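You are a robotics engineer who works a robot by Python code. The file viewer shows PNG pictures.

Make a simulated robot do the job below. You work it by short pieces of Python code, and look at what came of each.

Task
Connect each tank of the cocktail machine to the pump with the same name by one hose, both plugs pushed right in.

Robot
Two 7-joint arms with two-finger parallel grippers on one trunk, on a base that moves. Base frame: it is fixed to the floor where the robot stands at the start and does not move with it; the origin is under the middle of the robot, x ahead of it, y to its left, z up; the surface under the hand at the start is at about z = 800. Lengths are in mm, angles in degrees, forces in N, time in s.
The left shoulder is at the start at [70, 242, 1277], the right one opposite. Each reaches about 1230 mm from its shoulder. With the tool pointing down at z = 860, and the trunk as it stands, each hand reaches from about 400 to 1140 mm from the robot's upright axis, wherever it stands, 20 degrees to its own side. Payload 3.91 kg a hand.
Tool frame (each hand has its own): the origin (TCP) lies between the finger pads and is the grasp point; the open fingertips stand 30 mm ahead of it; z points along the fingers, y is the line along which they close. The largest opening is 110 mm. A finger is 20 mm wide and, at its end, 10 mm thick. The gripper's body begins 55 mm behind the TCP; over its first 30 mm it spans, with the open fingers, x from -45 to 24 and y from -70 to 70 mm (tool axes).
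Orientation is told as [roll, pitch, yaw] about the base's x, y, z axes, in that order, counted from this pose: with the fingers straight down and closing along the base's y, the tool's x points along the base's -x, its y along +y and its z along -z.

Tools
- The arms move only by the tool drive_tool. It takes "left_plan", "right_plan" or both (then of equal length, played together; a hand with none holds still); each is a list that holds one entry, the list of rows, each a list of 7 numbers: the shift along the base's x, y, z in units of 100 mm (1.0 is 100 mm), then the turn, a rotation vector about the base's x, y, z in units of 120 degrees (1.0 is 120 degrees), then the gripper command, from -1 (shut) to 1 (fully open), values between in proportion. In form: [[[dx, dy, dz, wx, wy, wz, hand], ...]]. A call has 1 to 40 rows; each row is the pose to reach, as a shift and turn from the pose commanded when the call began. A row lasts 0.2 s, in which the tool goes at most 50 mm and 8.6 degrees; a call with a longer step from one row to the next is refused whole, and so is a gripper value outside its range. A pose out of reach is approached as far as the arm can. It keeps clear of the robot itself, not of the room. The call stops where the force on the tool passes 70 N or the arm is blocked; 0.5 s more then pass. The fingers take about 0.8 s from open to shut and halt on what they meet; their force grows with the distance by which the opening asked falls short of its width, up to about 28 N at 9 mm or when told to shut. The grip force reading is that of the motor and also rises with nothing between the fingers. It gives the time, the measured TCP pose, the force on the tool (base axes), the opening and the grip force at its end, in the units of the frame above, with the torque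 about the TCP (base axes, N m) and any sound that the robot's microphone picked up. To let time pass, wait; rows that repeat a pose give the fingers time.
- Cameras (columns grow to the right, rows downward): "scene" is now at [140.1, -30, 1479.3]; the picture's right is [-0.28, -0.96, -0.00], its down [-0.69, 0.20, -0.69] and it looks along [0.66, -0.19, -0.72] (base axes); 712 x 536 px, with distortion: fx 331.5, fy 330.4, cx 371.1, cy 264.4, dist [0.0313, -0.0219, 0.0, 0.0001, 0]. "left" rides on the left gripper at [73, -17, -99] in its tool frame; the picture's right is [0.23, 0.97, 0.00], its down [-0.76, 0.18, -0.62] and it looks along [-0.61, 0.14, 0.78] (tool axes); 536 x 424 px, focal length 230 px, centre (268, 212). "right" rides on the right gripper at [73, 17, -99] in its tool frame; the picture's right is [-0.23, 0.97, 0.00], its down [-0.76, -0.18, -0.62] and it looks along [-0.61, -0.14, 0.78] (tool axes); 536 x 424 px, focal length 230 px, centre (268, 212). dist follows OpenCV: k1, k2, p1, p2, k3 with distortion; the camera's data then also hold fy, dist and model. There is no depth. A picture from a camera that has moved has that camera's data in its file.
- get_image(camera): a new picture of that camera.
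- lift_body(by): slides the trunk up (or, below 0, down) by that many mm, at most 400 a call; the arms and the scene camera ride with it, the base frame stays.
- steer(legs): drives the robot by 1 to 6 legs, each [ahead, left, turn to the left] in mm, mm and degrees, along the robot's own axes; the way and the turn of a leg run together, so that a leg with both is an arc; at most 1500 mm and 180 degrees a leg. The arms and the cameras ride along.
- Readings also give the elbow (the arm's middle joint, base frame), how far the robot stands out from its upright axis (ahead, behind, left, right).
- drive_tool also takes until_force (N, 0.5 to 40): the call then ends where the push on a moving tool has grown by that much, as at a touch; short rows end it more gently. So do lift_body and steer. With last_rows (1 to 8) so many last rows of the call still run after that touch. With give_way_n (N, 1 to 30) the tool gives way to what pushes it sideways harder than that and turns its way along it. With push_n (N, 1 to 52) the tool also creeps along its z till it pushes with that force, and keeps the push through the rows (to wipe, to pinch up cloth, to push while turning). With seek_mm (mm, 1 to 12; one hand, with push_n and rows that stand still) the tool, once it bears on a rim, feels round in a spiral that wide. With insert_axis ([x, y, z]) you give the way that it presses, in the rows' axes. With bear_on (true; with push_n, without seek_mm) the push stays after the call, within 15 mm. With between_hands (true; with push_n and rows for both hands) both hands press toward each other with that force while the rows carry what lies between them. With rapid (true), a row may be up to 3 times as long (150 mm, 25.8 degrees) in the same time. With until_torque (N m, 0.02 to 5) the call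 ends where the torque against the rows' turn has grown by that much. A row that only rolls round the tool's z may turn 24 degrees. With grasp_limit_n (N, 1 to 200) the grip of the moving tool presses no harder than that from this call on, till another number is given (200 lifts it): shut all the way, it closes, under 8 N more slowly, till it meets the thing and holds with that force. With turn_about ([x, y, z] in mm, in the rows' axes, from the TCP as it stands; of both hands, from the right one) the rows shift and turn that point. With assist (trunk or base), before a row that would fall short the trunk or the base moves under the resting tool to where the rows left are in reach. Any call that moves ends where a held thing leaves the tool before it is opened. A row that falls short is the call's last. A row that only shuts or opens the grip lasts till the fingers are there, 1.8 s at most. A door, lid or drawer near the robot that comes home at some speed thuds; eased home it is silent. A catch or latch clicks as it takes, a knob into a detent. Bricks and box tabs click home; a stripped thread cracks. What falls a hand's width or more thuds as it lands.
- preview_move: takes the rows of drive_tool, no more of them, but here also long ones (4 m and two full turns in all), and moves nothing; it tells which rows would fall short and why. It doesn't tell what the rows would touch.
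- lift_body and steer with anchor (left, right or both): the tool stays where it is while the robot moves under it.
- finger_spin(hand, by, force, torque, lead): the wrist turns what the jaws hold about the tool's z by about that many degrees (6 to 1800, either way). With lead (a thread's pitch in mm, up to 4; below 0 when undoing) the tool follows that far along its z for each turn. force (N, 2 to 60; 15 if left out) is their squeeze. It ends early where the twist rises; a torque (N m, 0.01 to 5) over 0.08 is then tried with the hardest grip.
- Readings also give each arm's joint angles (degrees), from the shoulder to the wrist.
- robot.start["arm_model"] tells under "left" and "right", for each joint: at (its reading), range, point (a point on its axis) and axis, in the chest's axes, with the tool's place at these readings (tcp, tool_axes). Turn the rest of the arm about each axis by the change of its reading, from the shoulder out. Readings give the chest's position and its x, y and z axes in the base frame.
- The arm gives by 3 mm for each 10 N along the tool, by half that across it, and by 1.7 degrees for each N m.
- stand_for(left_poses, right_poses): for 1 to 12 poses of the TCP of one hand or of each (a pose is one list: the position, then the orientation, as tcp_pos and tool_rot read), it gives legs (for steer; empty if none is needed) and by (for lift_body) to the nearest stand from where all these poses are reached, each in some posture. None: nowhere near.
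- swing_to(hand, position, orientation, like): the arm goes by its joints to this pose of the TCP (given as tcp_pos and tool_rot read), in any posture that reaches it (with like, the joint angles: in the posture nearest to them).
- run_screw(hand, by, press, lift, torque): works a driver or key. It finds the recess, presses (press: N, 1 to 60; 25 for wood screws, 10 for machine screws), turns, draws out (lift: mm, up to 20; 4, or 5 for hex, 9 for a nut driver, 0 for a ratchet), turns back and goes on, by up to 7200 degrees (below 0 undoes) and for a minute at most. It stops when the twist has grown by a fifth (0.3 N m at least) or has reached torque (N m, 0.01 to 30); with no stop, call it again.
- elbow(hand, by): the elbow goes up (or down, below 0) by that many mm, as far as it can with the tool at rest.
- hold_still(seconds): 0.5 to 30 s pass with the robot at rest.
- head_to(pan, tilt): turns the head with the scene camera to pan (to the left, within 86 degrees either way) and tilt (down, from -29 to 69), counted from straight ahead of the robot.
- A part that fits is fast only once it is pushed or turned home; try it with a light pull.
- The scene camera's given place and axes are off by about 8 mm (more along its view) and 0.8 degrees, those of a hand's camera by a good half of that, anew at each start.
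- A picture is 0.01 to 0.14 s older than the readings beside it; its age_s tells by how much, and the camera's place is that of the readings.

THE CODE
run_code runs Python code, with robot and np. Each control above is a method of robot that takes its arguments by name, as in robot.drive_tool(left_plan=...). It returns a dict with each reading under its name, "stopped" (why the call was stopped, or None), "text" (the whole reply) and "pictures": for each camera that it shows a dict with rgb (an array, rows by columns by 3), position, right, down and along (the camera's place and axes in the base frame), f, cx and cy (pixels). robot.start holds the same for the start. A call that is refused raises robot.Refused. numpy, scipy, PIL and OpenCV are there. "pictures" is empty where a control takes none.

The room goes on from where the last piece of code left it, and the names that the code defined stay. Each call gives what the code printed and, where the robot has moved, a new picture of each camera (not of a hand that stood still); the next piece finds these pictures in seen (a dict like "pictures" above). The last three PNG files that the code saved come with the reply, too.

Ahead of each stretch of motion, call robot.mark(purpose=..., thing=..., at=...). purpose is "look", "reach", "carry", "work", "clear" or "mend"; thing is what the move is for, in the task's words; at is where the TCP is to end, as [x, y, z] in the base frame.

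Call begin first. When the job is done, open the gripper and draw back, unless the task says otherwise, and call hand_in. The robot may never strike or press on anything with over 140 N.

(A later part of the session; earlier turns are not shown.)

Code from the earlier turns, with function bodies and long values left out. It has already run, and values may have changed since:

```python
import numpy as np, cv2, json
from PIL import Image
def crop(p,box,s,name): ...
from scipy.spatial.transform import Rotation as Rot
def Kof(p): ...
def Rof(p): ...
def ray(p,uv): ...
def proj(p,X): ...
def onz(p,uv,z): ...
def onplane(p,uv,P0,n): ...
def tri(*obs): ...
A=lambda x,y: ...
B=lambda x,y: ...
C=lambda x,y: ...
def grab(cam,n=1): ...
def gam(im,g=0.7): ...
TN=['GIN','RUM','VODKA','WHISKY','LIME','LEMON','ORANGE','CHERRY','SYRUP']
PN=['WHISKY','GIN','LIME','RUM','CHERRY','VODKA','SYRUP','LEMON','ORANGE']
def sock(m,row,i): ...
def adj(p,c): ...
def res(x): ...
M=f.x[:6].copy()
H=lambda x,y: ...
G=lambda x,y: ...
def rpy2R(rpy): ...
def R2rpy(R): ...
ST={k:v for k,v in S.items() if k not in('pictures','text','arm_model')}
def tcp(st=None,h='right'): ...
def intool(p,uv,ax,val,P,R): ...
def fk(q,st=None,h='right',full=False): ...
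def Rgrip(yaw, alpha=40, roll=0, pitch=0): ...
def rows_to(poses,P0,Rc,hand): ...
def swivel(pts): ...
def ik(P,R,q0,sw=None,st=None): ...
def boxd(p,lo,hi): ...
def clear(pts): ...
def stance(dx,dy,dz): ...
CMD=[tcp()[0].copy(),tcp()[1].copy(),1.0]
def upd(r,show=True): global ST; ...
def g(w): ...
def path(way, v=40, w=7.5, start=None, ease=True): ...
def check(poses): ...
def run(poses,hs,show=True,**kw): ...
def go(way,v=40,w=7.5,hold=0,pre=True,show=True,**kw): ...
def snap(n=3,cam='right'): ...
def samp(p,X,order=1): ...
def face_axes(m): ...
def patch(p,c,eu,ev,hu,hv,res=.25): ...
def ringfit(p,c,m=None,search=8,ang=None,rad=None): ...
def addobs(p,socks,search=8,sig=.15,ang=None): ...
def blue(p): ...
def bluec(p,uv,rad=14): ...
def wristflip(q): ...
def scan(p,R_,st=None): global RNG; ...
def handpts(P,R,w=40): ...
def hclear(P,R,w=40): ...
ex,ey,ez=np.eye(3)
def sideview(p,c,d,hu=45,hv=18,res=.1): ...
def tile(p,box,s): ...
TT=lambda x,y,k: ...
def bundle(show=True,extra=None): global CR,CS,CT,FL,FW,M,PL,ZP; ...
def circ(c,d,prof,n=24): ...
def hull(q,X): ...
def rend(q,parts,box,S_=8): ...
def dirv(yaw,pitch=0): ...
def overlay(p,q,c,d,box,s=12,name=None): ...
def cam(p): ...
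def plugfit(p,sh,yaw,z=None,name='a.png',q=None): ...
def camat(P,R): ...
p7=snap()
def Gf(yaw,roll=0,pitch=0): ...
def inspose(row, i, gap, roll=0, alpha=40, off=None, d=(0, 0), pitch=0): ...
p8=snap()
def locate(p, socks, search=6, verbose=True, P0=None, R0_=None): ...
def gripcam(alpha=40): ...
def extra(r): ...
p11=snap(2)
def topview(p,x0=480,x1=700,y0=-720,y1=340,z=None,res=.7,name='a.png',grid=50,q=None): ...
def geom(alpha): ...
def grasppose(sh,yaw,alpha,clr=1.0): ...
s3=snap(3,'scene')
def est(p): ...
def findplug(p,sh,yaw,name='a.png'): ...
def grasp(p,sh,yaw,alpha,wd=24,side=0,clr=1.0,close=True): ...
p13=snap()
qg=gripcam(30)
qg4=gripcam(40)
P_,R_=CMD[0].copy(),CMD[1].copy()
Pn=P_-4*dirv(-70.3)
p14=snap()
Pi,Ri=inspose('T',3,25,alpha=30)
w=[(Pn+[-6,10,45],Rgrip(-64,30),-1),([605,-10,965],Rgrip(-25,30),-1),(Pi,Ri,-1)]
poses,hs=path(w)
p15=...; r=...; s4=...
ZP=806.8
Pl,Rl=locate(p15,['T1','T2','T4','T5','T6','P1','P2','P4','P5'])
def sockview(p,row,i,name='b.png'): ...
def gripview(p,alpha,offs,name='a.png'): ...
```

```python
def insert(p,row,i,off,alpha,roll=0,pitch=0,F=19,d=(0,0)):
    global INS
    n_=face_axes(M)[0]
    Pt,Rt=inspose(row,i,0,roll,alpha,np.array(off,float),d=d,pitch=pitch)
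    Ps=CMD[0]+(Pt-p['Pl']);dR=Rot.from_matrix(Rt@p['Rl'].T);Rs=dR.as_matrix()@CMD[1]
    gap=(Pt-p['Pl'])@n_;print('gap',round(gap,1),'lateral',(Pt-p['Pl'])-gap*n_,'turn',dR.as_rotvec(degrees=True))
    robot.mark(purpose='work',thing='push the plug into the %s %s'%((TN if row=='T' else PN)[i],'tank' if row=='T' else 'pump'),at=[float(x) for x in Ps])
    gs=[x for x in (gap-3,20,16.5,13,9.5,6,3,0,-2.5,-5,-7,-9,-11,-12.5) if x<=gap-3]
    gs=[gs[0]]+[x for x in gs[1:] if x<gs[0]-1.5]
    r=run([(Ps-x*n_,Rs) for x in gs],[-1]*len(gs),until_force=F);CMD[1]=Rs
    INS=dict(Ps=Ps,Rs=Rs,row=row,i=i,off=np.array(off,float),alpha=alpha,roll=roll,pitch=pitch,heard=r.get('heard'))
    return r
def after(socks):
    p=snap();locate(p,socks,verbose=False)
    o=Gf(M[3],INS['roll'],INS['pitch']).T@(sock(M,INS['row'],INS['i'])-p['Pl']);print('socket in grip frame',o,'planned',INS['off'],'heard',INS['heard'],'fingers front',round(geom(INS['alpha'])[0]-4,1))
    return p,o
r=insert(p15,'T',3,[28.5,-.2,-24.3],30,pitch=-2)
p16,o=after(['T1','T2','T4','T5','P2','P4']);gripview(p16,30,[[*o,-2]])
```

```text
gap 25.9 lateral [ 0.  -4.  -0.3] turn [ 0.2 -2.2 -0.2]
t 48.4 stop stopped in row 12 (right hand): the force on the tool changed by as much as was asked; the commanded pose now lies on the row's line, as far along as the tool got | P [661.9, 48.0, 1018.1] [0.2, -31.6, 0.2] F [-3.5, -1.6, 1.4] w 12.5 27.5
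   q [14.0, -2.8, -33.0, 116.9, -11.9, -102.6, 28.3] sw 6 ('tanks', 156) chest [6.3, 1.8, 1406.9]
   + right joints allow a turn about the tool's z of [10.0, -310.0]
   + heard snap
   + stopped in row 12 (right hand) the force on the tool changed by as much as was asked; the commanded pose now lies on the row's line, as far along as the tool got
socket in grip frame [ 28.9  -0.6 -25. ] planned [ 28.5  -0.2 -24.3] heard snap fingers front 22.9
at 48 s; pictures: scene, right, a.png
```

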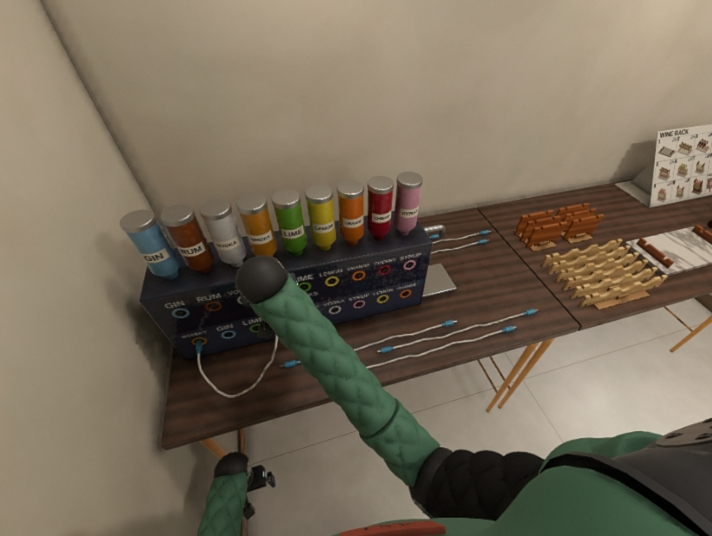

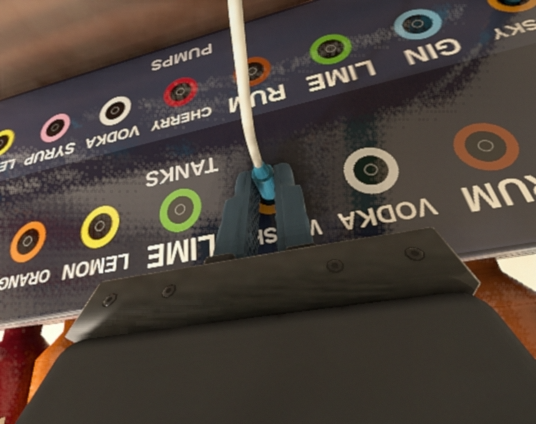

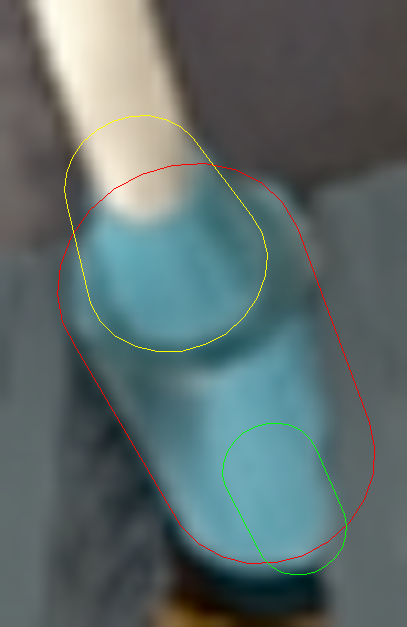

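```python
def release(wd=28,pull=2.2):
    n_=face_axes(M)[0];F=np.array(ST['right_contact_force'])
    Pz=CMD[0].copy();Rs=INS['Rs']
    r=run([(Pz-pull*n_,Rs)]*3,[-1]*3,show=False);print('pull',r.get('right_mean force'),extra(r))
    robot.mark(purpose='clear',thing='seated plug',at=[float(x) for x in Pz-45*Rs[:,2]])
    r=run([(Pz-.5*n_,Rs)]*2,[g(wd)]*2,show=False);print('open',r['right_grip_width'],r['right_contact_force'],extra(r))
    return r
def outpose(dist=45): return CMD[0]-dist*CMD[1][:,2]
def plan(w,wd=28,v=40):
    poses,hs=path(w,v);print('plan',len(poses),check(poses),min(hclear(*x,wd)[1] for x in poses[2:]))
    pv=robot.preview_move(right_plan=[rows_to(poses[:40],CMD[0],CMD[1],0)])['text'];print(pv);return 'every row is in reach' in pv
def geom(alpha):
    a=np.radians(alpha);fr=29.65*np.sin(a)+9.3*np.cos(a);dp=29.65*np.cos(a)+9.3*np.sin(a)
    return fr+6.0,dp
print(plugfit(s3,[598,65],90,name=None),plugfit(s4,[598,65],90,name=None))
Pg,Rg=grasppose([598,65],90,40);pre=Pg+[0,-16,38]
w=[(outpose(),CMD[1],g(28)),([605,-15,1045],Rgrip(35,34),g(28)),([598,-30,960],Rgrip(78,40),g(28)),(pre,Rg,g(28))]
if plan(w):
    release()
    robot.mark(purpose='reach',thing='left plug of the GIN hose',at=[float(x) for x in Pg])
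    r=go(w);p17=snap();s5=snap(3,'scene')
    print(findplug(p17,[598,65],90))
    crop(gam(s5['rgb']),(130,240,400,440),5,'b.png')
```

```text
(array([599.9,   1.4, 806.8]), np.float64(171.2582700129845), np.float64(134.95)) (array([598.6,   3.2, 806.8]), np.float64(173.98634618415463), np.float64(122.68))
plan 16 (('mach', 91), array([ 11.,  18., -32., 108.,  54., -81., -51.]), np.float64(0.0)) 37
every row is in reach
pull [3.71, 0.3, 2.16] []
open 27.7 [0.7, -0.3, 0.7] []
t 53.8 stop None | P [597.7, 17.8, 866.4] [0.1, -40.1, 90.1] F [-0.1, -0.5, -1.2] w 27.7 0.0
   q [11.4, 18.9, -33.5, 108.6, 53.6, -80.3, -49.6] sw 28 ('mach', 96) chest [5.8, 0.0, 1405.9]
   + right joints allow a turn about the tool's z of [120.0, -140.0]
(array([599.1,  65.9, 806.8]), np.float64(88.81548631171756), np.float64(7.29))
at 54 s; pictures: scene, right, a.png, b.png
```

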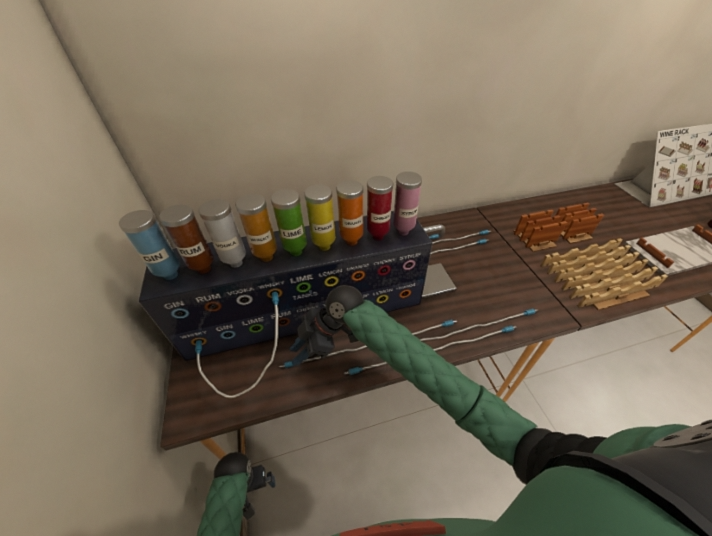

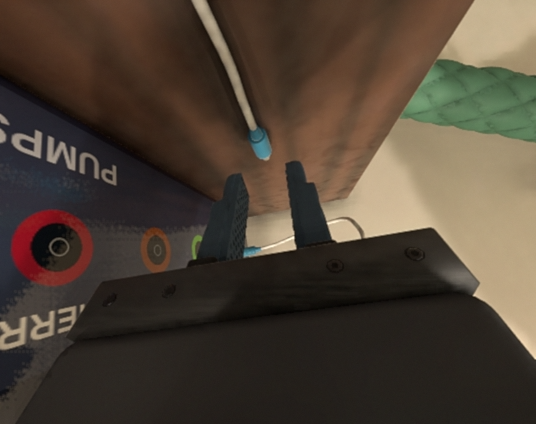

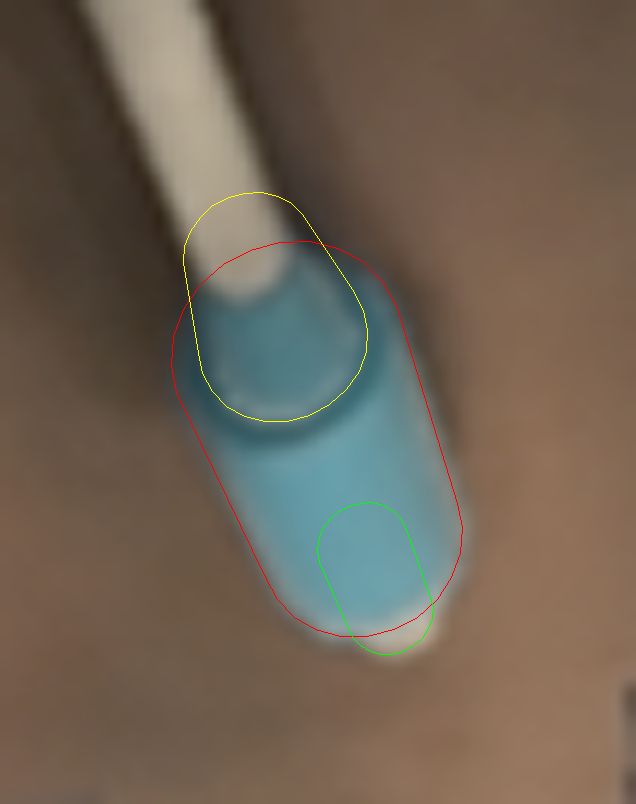

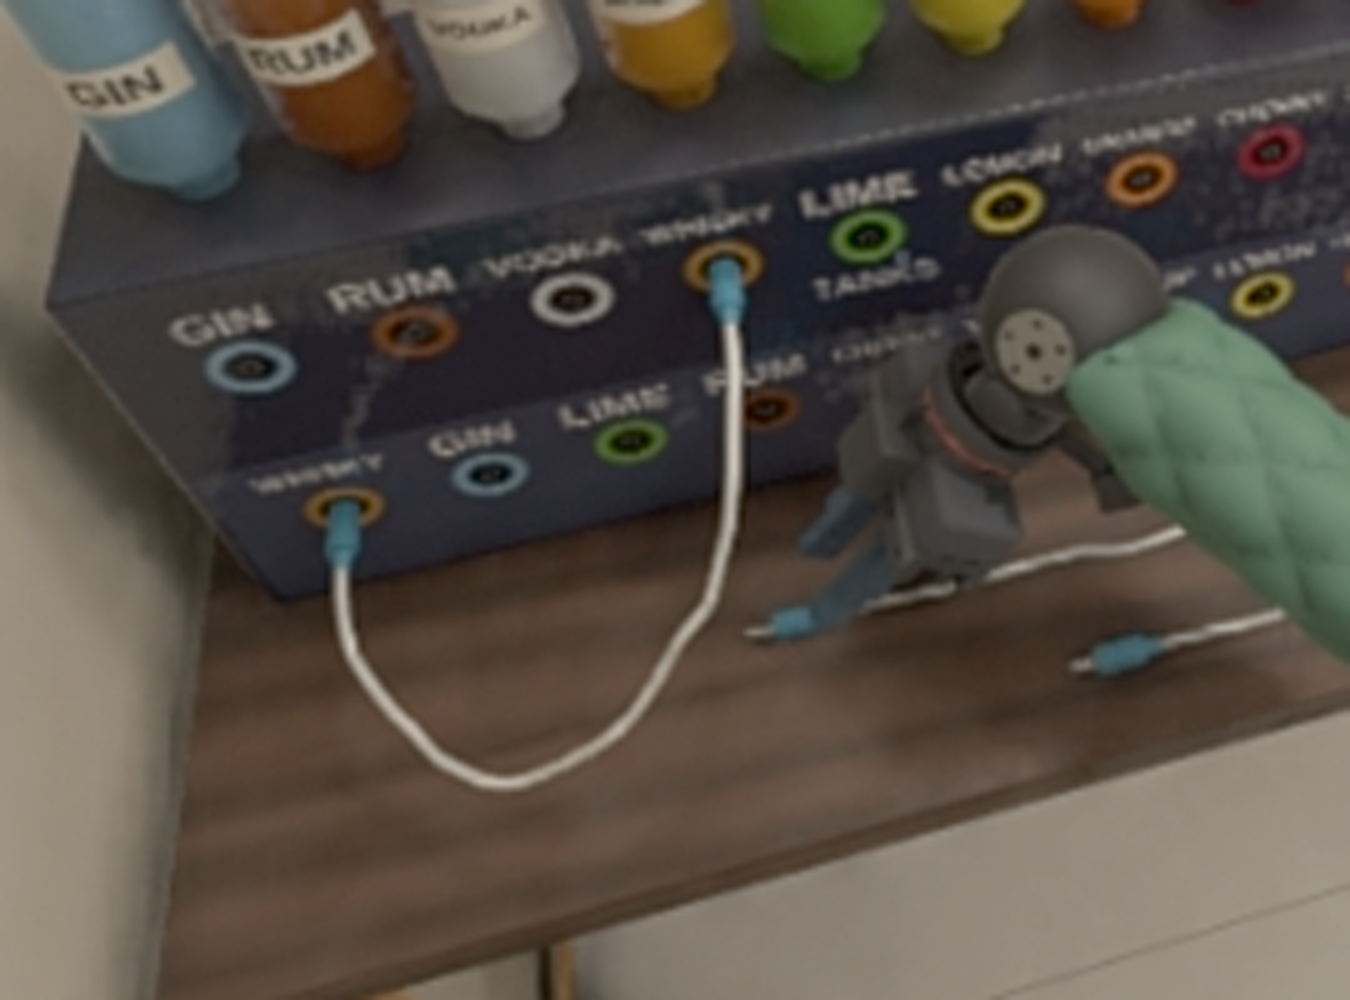

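```python
r=grasp(p17,[599.1,66.2],89,40,26)
p18=snap()
assert 11<r['right_grip_width']<14
OFF=np.array([32,-.2,-24.])
Pi,Ri=inspose('P',1,26)
robot.mark(purpose='carry',thing='GIN hose to the GIN pump',at=[float(x) for x in inspose('P',1,0)[0]])
w=[([596,5,880],Rgrip(85),-1),([582,5,975],Rgrip(62),-1),([578,75,1022],Rgrip(30),-1),([600,165,985],Rgrip(6),-1),([620,187,925],Rgrip(.4),-1),(Pi,Ri,-1)]
if plan(w,14):
    r=go(w);p19=snap();s6=snap(3,'scene')
    Image.fromarray(np.hstack([gripview(p,40,[[32,-.2,-24,0]],None) for p in (p18,p19)])).save('a.png')
    crop(gam(s6['rgb']),(130,240,450,440),4,'b.png')
```

```text
pose err [-1.3 -1.  -1.7]
t 56.1 stop None | P [600.5, 35.3, 829.8] [0.5, -40.1, 88.9] F [0.3, 0.4, -0.3] w 26.8 0.0
   q [10.8, 17.0, -34.6, 104.7, 51.5, -77.4, -50.9] sw 26 ('mach', 94) chest [5.7, 0.2, 1405.4]
   + right joints allow a turn about the tool's z of [110.0, -140.0]
t 56.8 stop None | P [600.2, 35.8, 829.4] [-0.2, -40.0, 89.3] F [0.4, -0.2, -0.5] w 12.0 27.8
   q [10.7, 17.0, -34.7, 104.8, 51.1, -77.2, -51.0] sw 26 ('mach', 95) chest [5.7, 0.2, 1405.4]
   + left_mean force [0.0, -0.22, 0.0]
   + right_mean force [-0.52, 0.26, 0.12]
   + right joints allow a turn about the tool's z of [110.0, -140.0]
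plan 16 (('mach', 96), array([  3., -12., -39., 103., -31., -80.,  34.]), np.float64(0.0)) 33
every row is in reach
t 61.0 stop None | P [630.2, 188.0, 896.2] [-0.3, -39.9, 0.6] F [0.6, -1.3, -0.6] w 12.0 28.0
   q [10.0, -5.2, -46.8, 102.6, -24.7, -84.7, 43.4] sw 5 ('wall', 183) chest [5.9, 2.2, 1404.6]
   + right joints allow a turn about the tool's z of [0.0, -320.0]
at 61 s; pictures: scene, right, a.png, b.png
```

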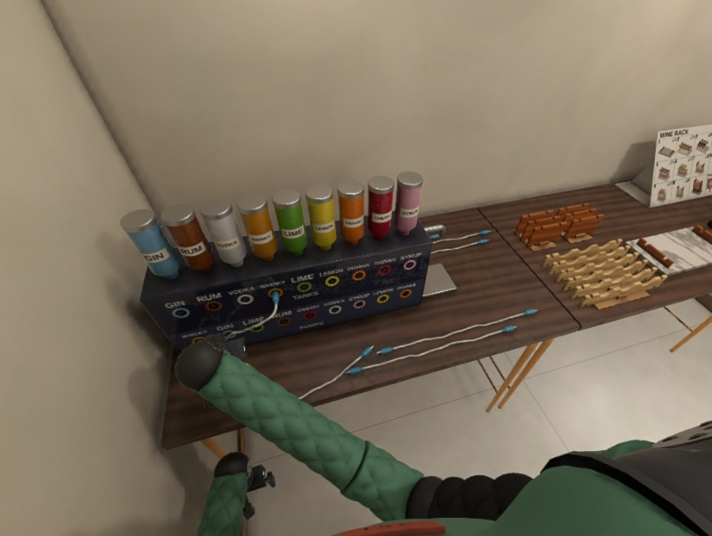

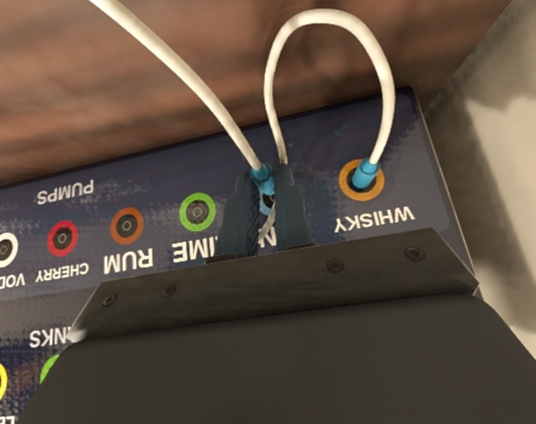

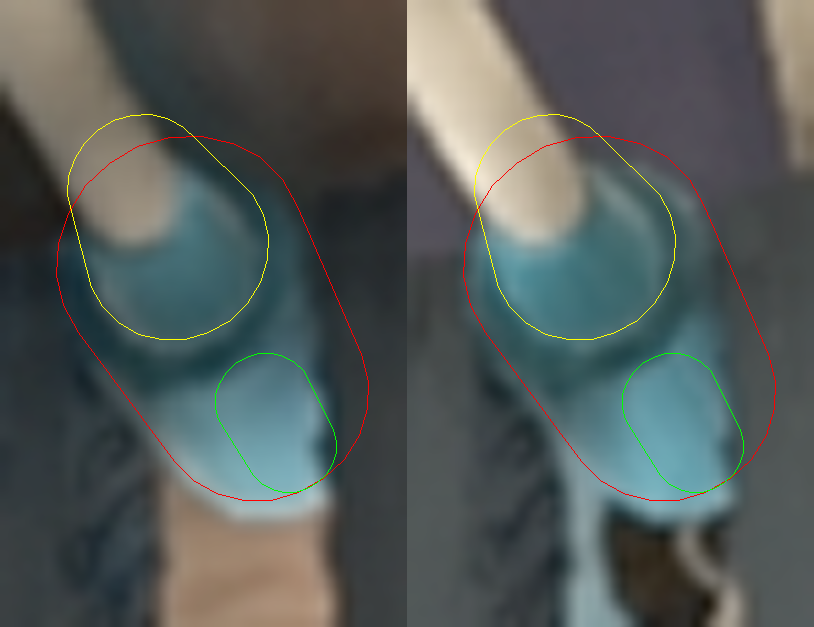

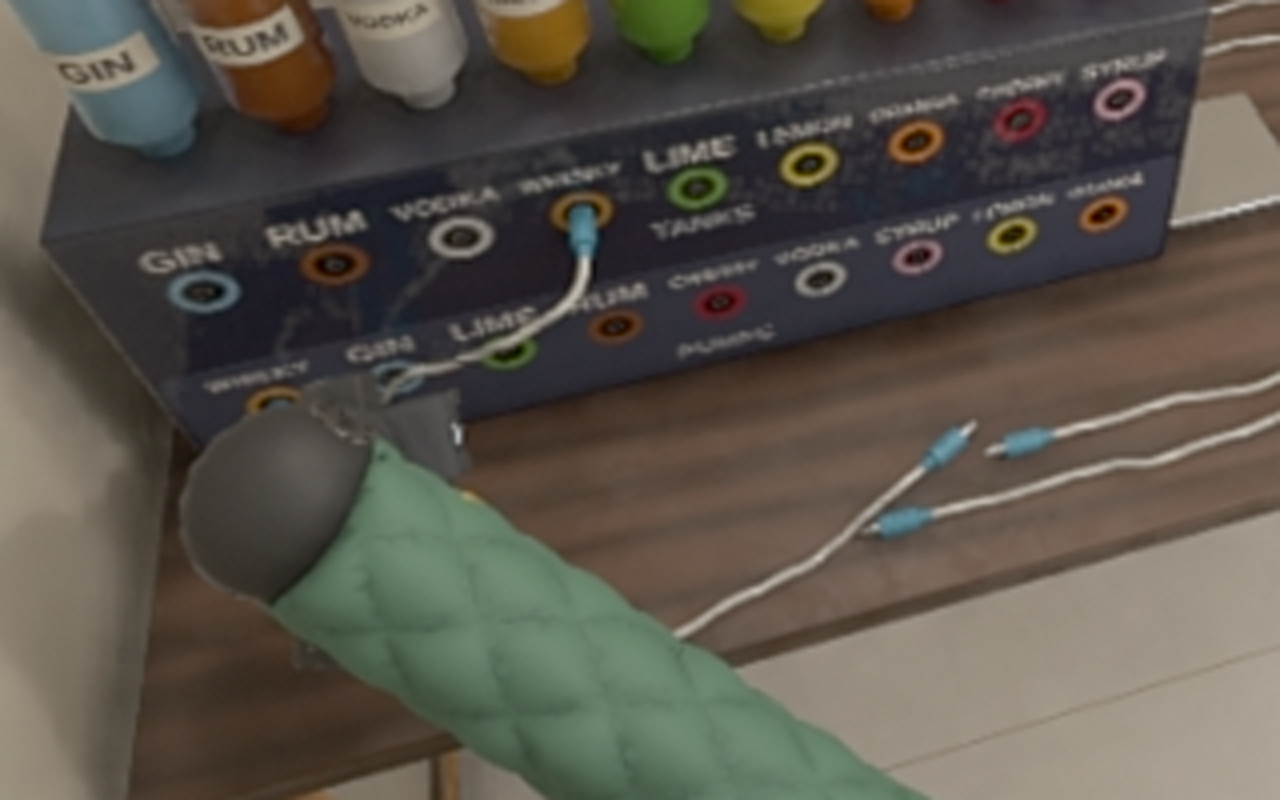

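```python
crop(gam(p19['rgb'],.6),(215,120,335,270),8,'a.png')
Pl,Rl=locate(p19,['P2','P3','P0']);print(Pl,R2rpy(Rl))
sockview(p19,'P',1)
q19=camat(Pl,Rl)
```

```text
P2 [196.9 211.4] [0.9 0.5] 133
   P3 [126.3 225.2] [1.5 0.6] 98
   P0 [360.6 179.4] [-0.4  0.7] 125
  corr [-1.64 -0.13 -0.16 -0.03  0.    0.01] res [-0.04  0.06  0.02 -0.02  0.01 -0.04] Pc-Pp [-4.87 -0.55 -0.14]
[626.1 187.6 896. ] [ -0.3 -39.8   0.6]
at 61 s; pictures: a.png, b.png
```

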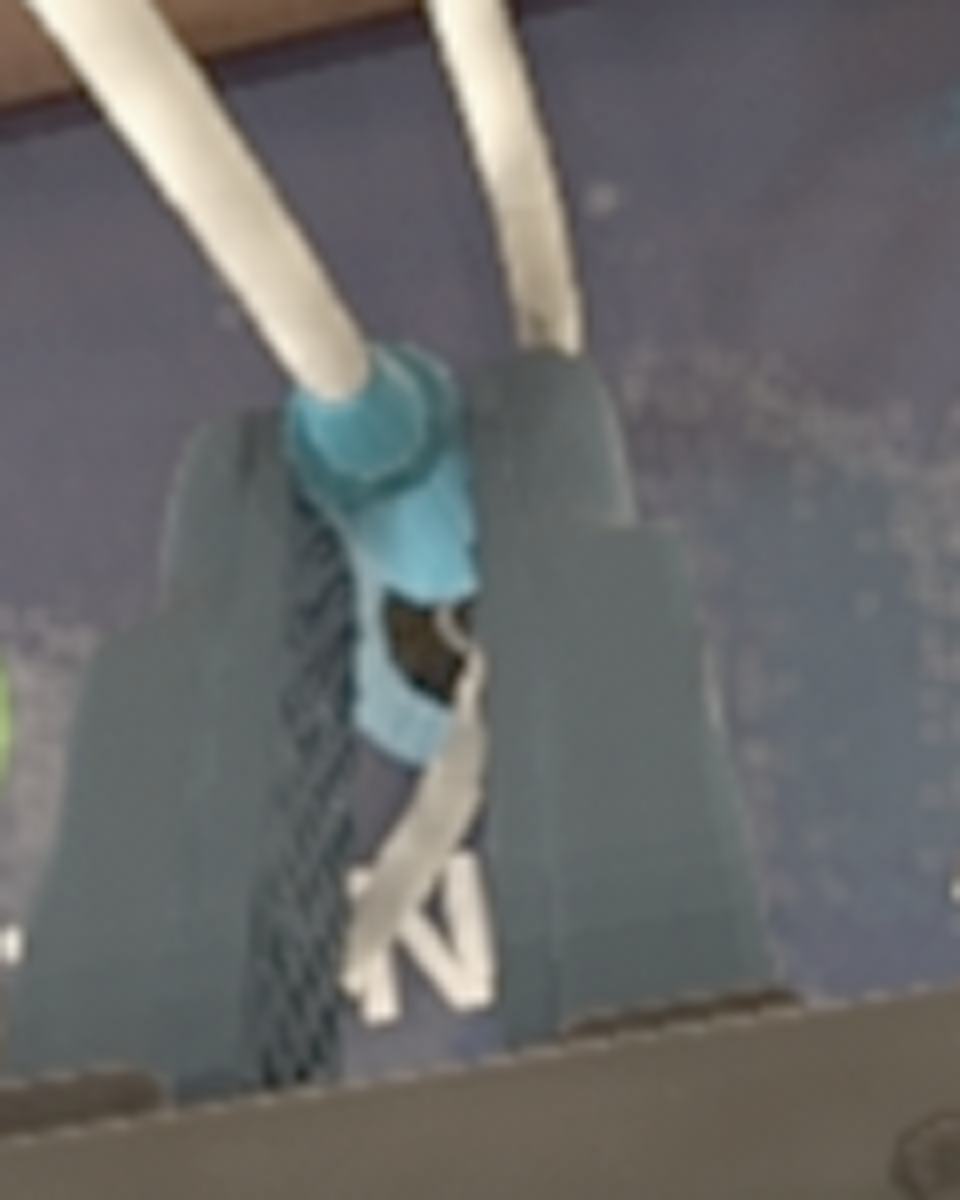

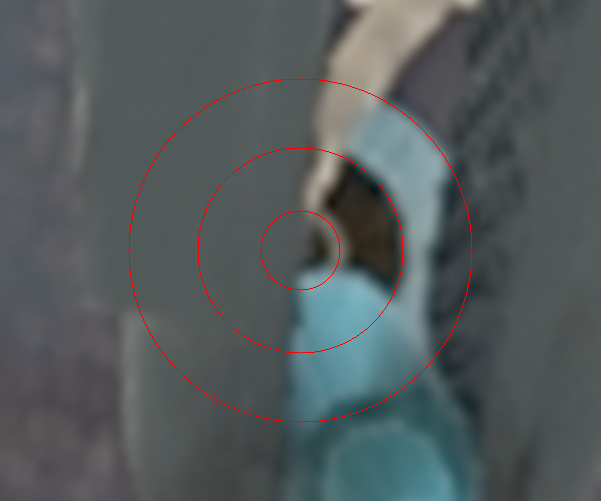

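```python
qg=gripcam(40)
for xx in (29,40): print(onplane(qg,(283,163),[xx,0,0],ex),onplane(qg,(273,212),[xx,0,0],ex))
r=insert(p19,'P',1,[32,-.3,-22.9],40)
p20,o=after(['P0','P2','P3'])
crop(gam(p20['rgb'],.6),(215,120,335,270),6,'a.png')
```

```text
[ 29.   12.8 -35.9] [29.   0.1 -2.5]
[ 40.   12.3 -40.6] [40.  -1.3 -4.9]
gap 29.0 lateral [ 0.  -0.1  0.4] turn [ 0.3 -0.2 -0.1]
t 64.0 stop stopped in row 12 (right hand): the force on the tool changed by as much as was asked; the commanded pose now lies on the row's line, as far along as the tool got | P [656.9, 188.7, 898.5] [-0.1, -39.3, 0.5] F [-4.3, -2.2, 0.5] w 12.0 28.0
   q [12.0, -6.1, -45.0, 100.1, -23.2, -84.0, 42.3] sw 5 ('mach', 156) chest [5.9, 2.0, 1404.7]
   + right joints allow a turn about the tool's z of [0.0, -310.0]
   + heard snap
   + stopped in row 12 (right hand) the force on the tool changed by as much as was asked; the commanded pose now lies on the row's line, as far along as the tool got
socket in grip frame [ 33.2   0.2 -23.7] planned [ 32.   -0.3 -22.9] heard snap fingers front 28.2
at 64 s; pictures: scene, right, a.png
```

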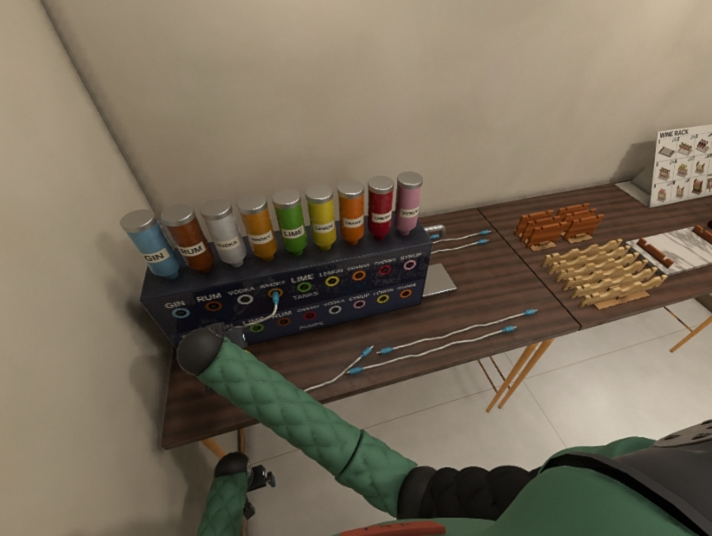

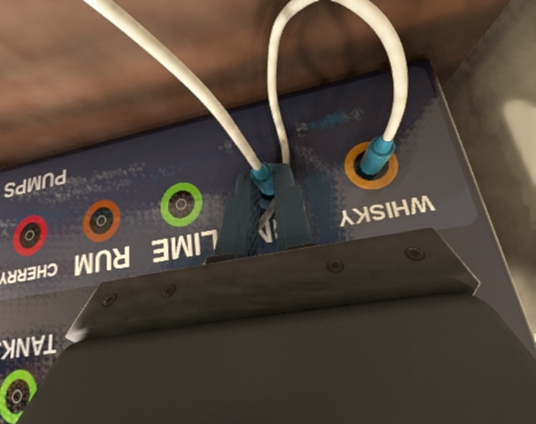

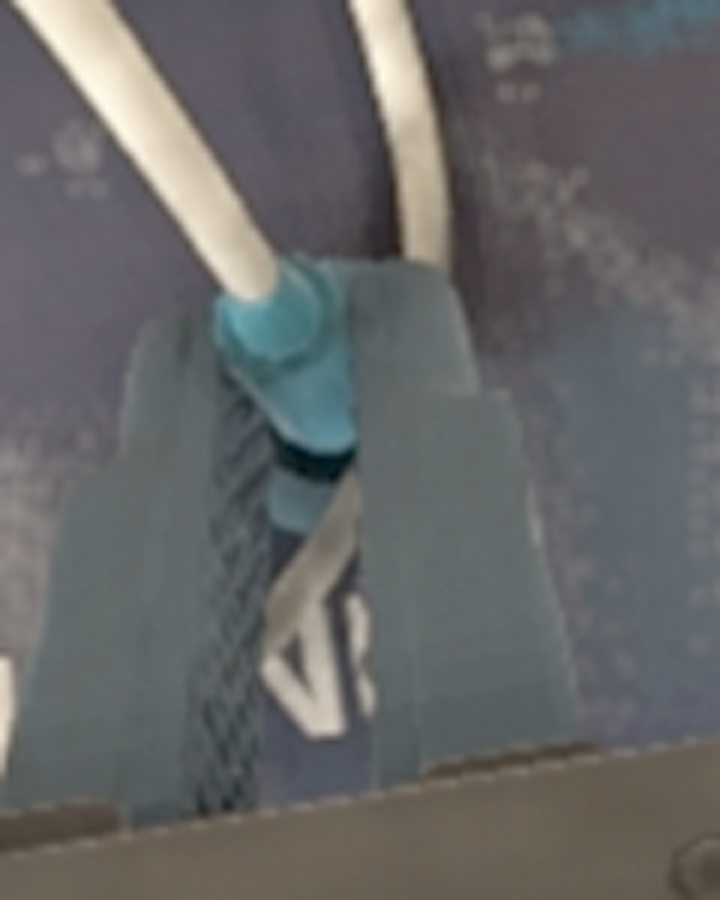

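```python
s7=snap(4,'scene');topview(s7,y0=-400,y1=100,res=.45,name='a.png')
release(24)
r=go([(outpose(60),CMD[1],g(24)),([560,170,1030],Rgrip(-8,36),g(24))]);p21=snap(2);s8=snap(3,'scene')
crop(gam(s8['rgb']),(130,240,450,440),4,'b.png')
```

```text
pull [2.44, -1.09, 1.11] []
open 23.4 [-2.8, -3.8, 0.7] []
t 67.1 stop None | P [560.8, 169.9, 1029.4] [0.0, -36.2, -8.0] F [-1.0, 0.3, 0.0] w 24.3 0.2
   q [15.0, -5.3, -52.4, 116.9, -24.3, -109.6, 49.0] sw 10 ('wall', 184) chest [7.2, 3.2, 1406.4]
   + right joints allow a turn about the tool's z of [0.0, -320.0]
at 67 s; pictures: scene, right, a.png, b.png
```

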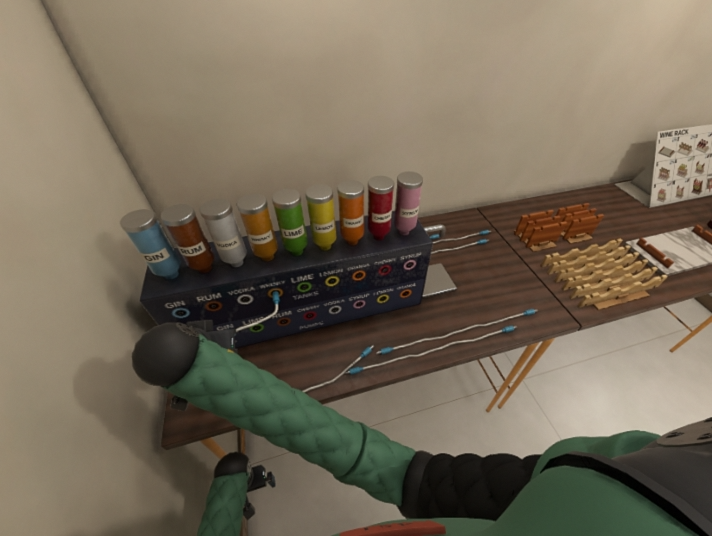

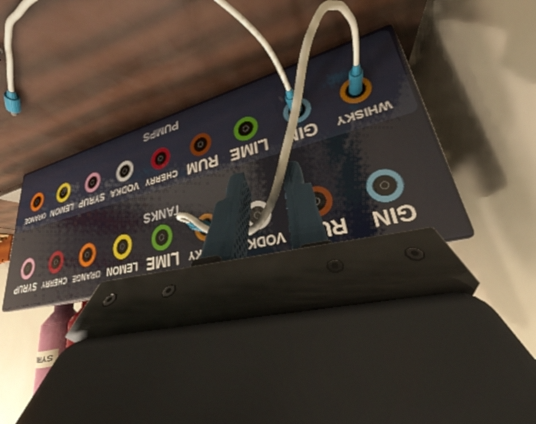

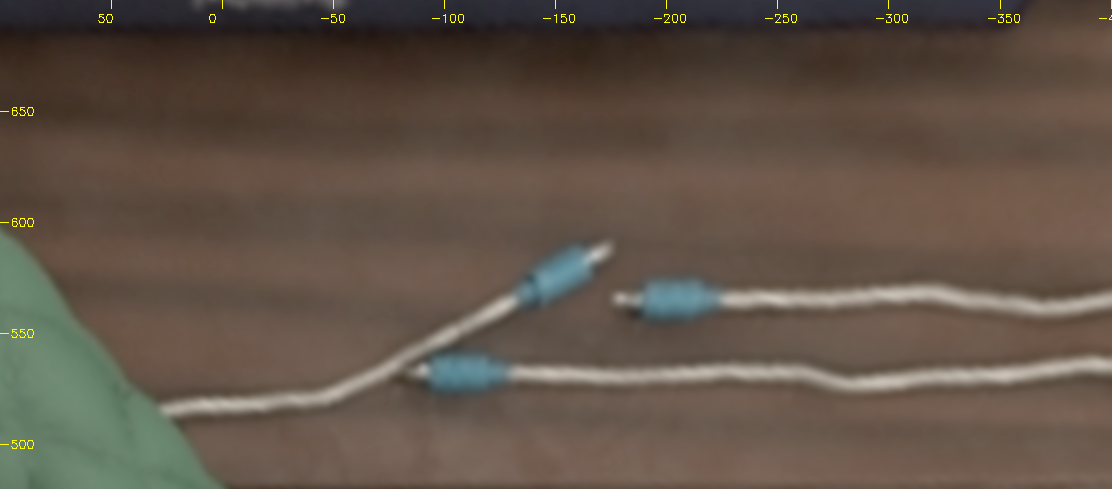

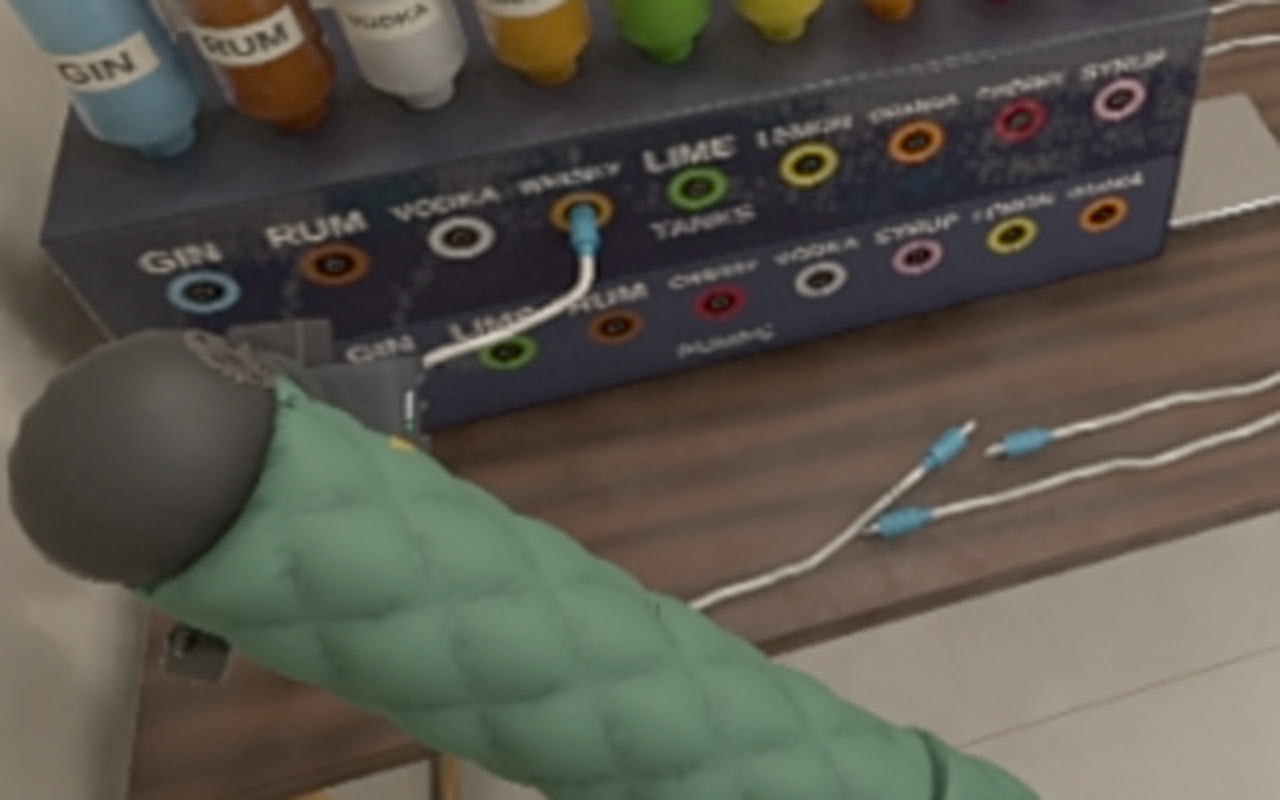

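```python
p21=snap(4)
crop(gam(p21['rgb'],.6),(150,100,350,270),7,'a.png')
Pl,Rl=locate(p21,['T0','P2','P3','P4','T5'],verbose=False);q=camat(Pl,Rl)
for uv in [(250,232),(268,222),(275,200),(285,160),(300,100),(180,216),(205,230)]:
    print(uv,[np.round(onplane(q,uv,[x,0,0],ex)).tolist() for x in (550,570,590,620)])
print('finger',[np.round(Pl+Rl@np.array(v)).tolist() for v in ([-10,-12,30],[-10,-12,0],[-10,-12,-30])])
```

```text
(250, 232) [[550.0, 161.0, 1042.0], [570.0, 153.0, 1038.0], [590.0, 145.0, 1034.0], [620.0, 133.0, 1027.0]]
(268, 222) [[550.0, 172.0, 1039.0], [570.0, 166.0, 1034.0], [590.0, 160.0, 1029.0], [620.0, 150.0, 1022.0]]
(275, 200) [[550.0, 177.0, 1029.0], [570.0, 172.0, 1022.0], [590.0, 167.0, 1015.0], [620.0, 159.0, 1004.0]]
(285, 160) [[550.0, 186.0, 1008.0], [570.0, 183.0, 997.0], [590.0, 179.0, 987.0], [620.0, 174.0, 971.0]]
(300, 100) [[550.0, 200.0, 975.0], [570.0, 199.0, 959.0], [590.0, 199.0, 942.0], [620.0, 197.0, 917.0]]
(180, 216) [[550.0, 118.0, 1024.0], [570.0, 102.0, 1016.0], [590.0, 87.0, 1009.0], [620.0, 63.0, 997.0]]
(205, 230) [[550.0, 134.0, 1036.0], [570.0, 122.0, 1030.0], [590.0, 109.0, 1025.0], [620.0, 90.0, 1017.0]]
finger [[582.0, 154.0, 1010.0], [564.0, 156.0, 1034.0], [547.0, 159.0, 1059.0]]
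at 67 s; pictures: a.png
```

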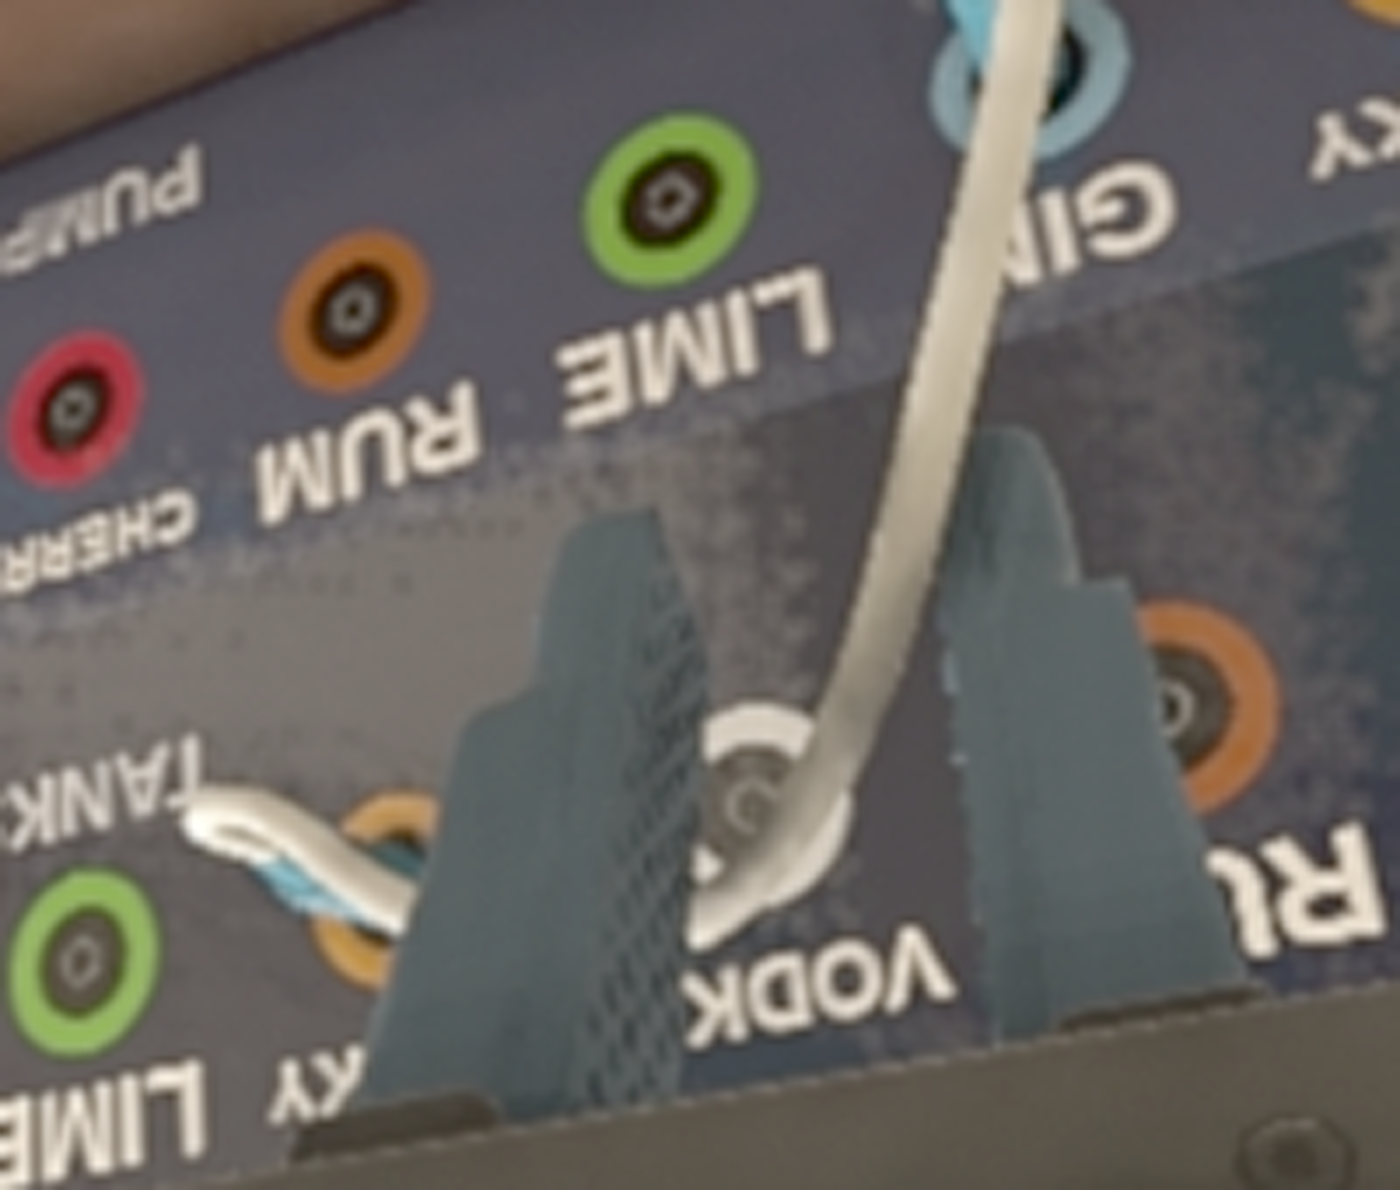

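```python
robot.mark(purpose='mend',thing='WHISKY hose caught on a finger',at=[555,130,1080])
w=[([555,130,1080],Rgrip(-15,33),g(55))]
if plan(w):
    r=go(w,v=12,until_force=4);p22=snap(2)
    crop(gam(p22['rgb'],.6),(100,0,450,270),4,'a.png')
```

```text
plan 3 (('wall', 197), array([  10.,  -12.,  -44.,  122.,  -33., -115.,   40.]), np.float64(0.0)) 105
every row is in reach
PREVIEW right hand would fall short: row 4, 5, 6, 7 (row 4: the arm would meet the robot's body; short by 4.0 mm and 0.0 degrees; another posture of the arm reaches the last pose; with assist the robot looks for a place from which the rows are in reach)
Traceback (most recent call last):
  File "code43", line 5, in <module>
    r=go(w,v=12,until_force=4);p22=snap(2)
  File "code8", line 56, in go
    print('PREVIEW',pv['text']);raise RuntimeError('preview')
                                ^^^^^^^^^^^^^^^^^^^^^^^^^^^^^
RuntimeError: preview
at 67 s; pictures: scene
```

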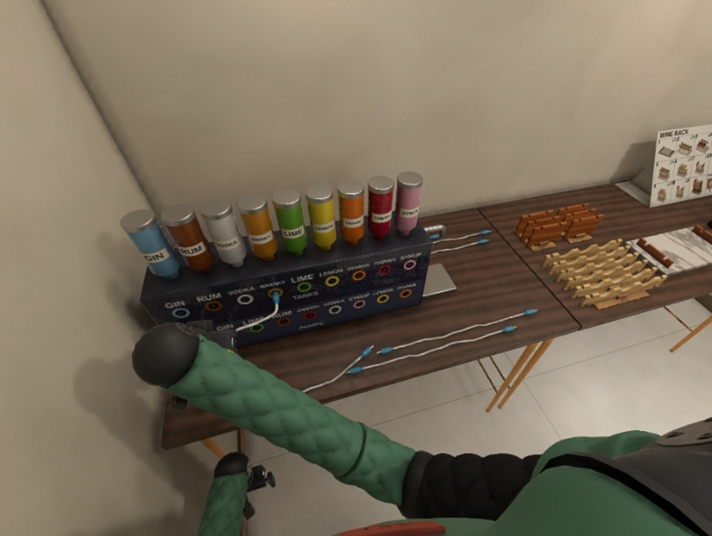

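```python
def elbow_to(sw):
    q0=np.array(ST['right_joint angles']);P_,R_,pts=fk(q0,full=True);q=q0;worst=999
    for s_ in np.linspace(swivel(pts),sw,8):
        q,e=ik(P_,R_,q,s_);p2_=fk(q,full=True)[2];worst=min(worst,clear(p2_)[1])
    by=float(p2_[3][2]-pts[3][2]);print('elbow by',round(by),q.round(0),'clear',worst,p2_[3]);return by
by=elbow_to(80)
r=upd(robot.elbow(hand='right',by=by))
w=[([555,130,1085],Rgrip(-15,22),g(55))]
if plan(w):
    r=go(w,v=12,until_force=4);p22=snap(2)
    crop(gam(p22['rgb'],.6),(100,0,450,270),4,'a.png')
```

```text
elbow by 319 [  70.   10.  -99.  117.   33. -104.  113.] clear 139 [ 575.6 -292.5 1215.5]
t 70.3 stop None | P [560.7, 170.1, 1029.9] [-0.1, -35.9, -8.0] F [0.1, 1.3, -0.3] w 24.3 0.4
   q [68.5, 10.0, -97.8, 117.0, 32.7, -105.1, 112.1] sw 78 ('tanks', 142) chest [8.0, 2.7, 1406.3]
plan 4 (('tanks', 144), array([  67.,   15.,  -87.,  120.,   49., -108.,  113.]), np.float64(0.0)) 107
every row is in reach
t 74.0 stop None | P [557.3, 131.0, 1084.3] [0.1, -21.8, -14.8] F [-0.6, 0.5, 0.7] w 55.2 0.1
   q [75.4, 14.7, -93.9, 120.3, 54.6, -101.5, 118.9] sw 82 ('tanks', 135) chest [8.9, 1.7, 1405.3]
   + right joints allow a turn about the tool's z of [60.0, -310.0]
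at 74 s; pictures: scene, right, a.png
```

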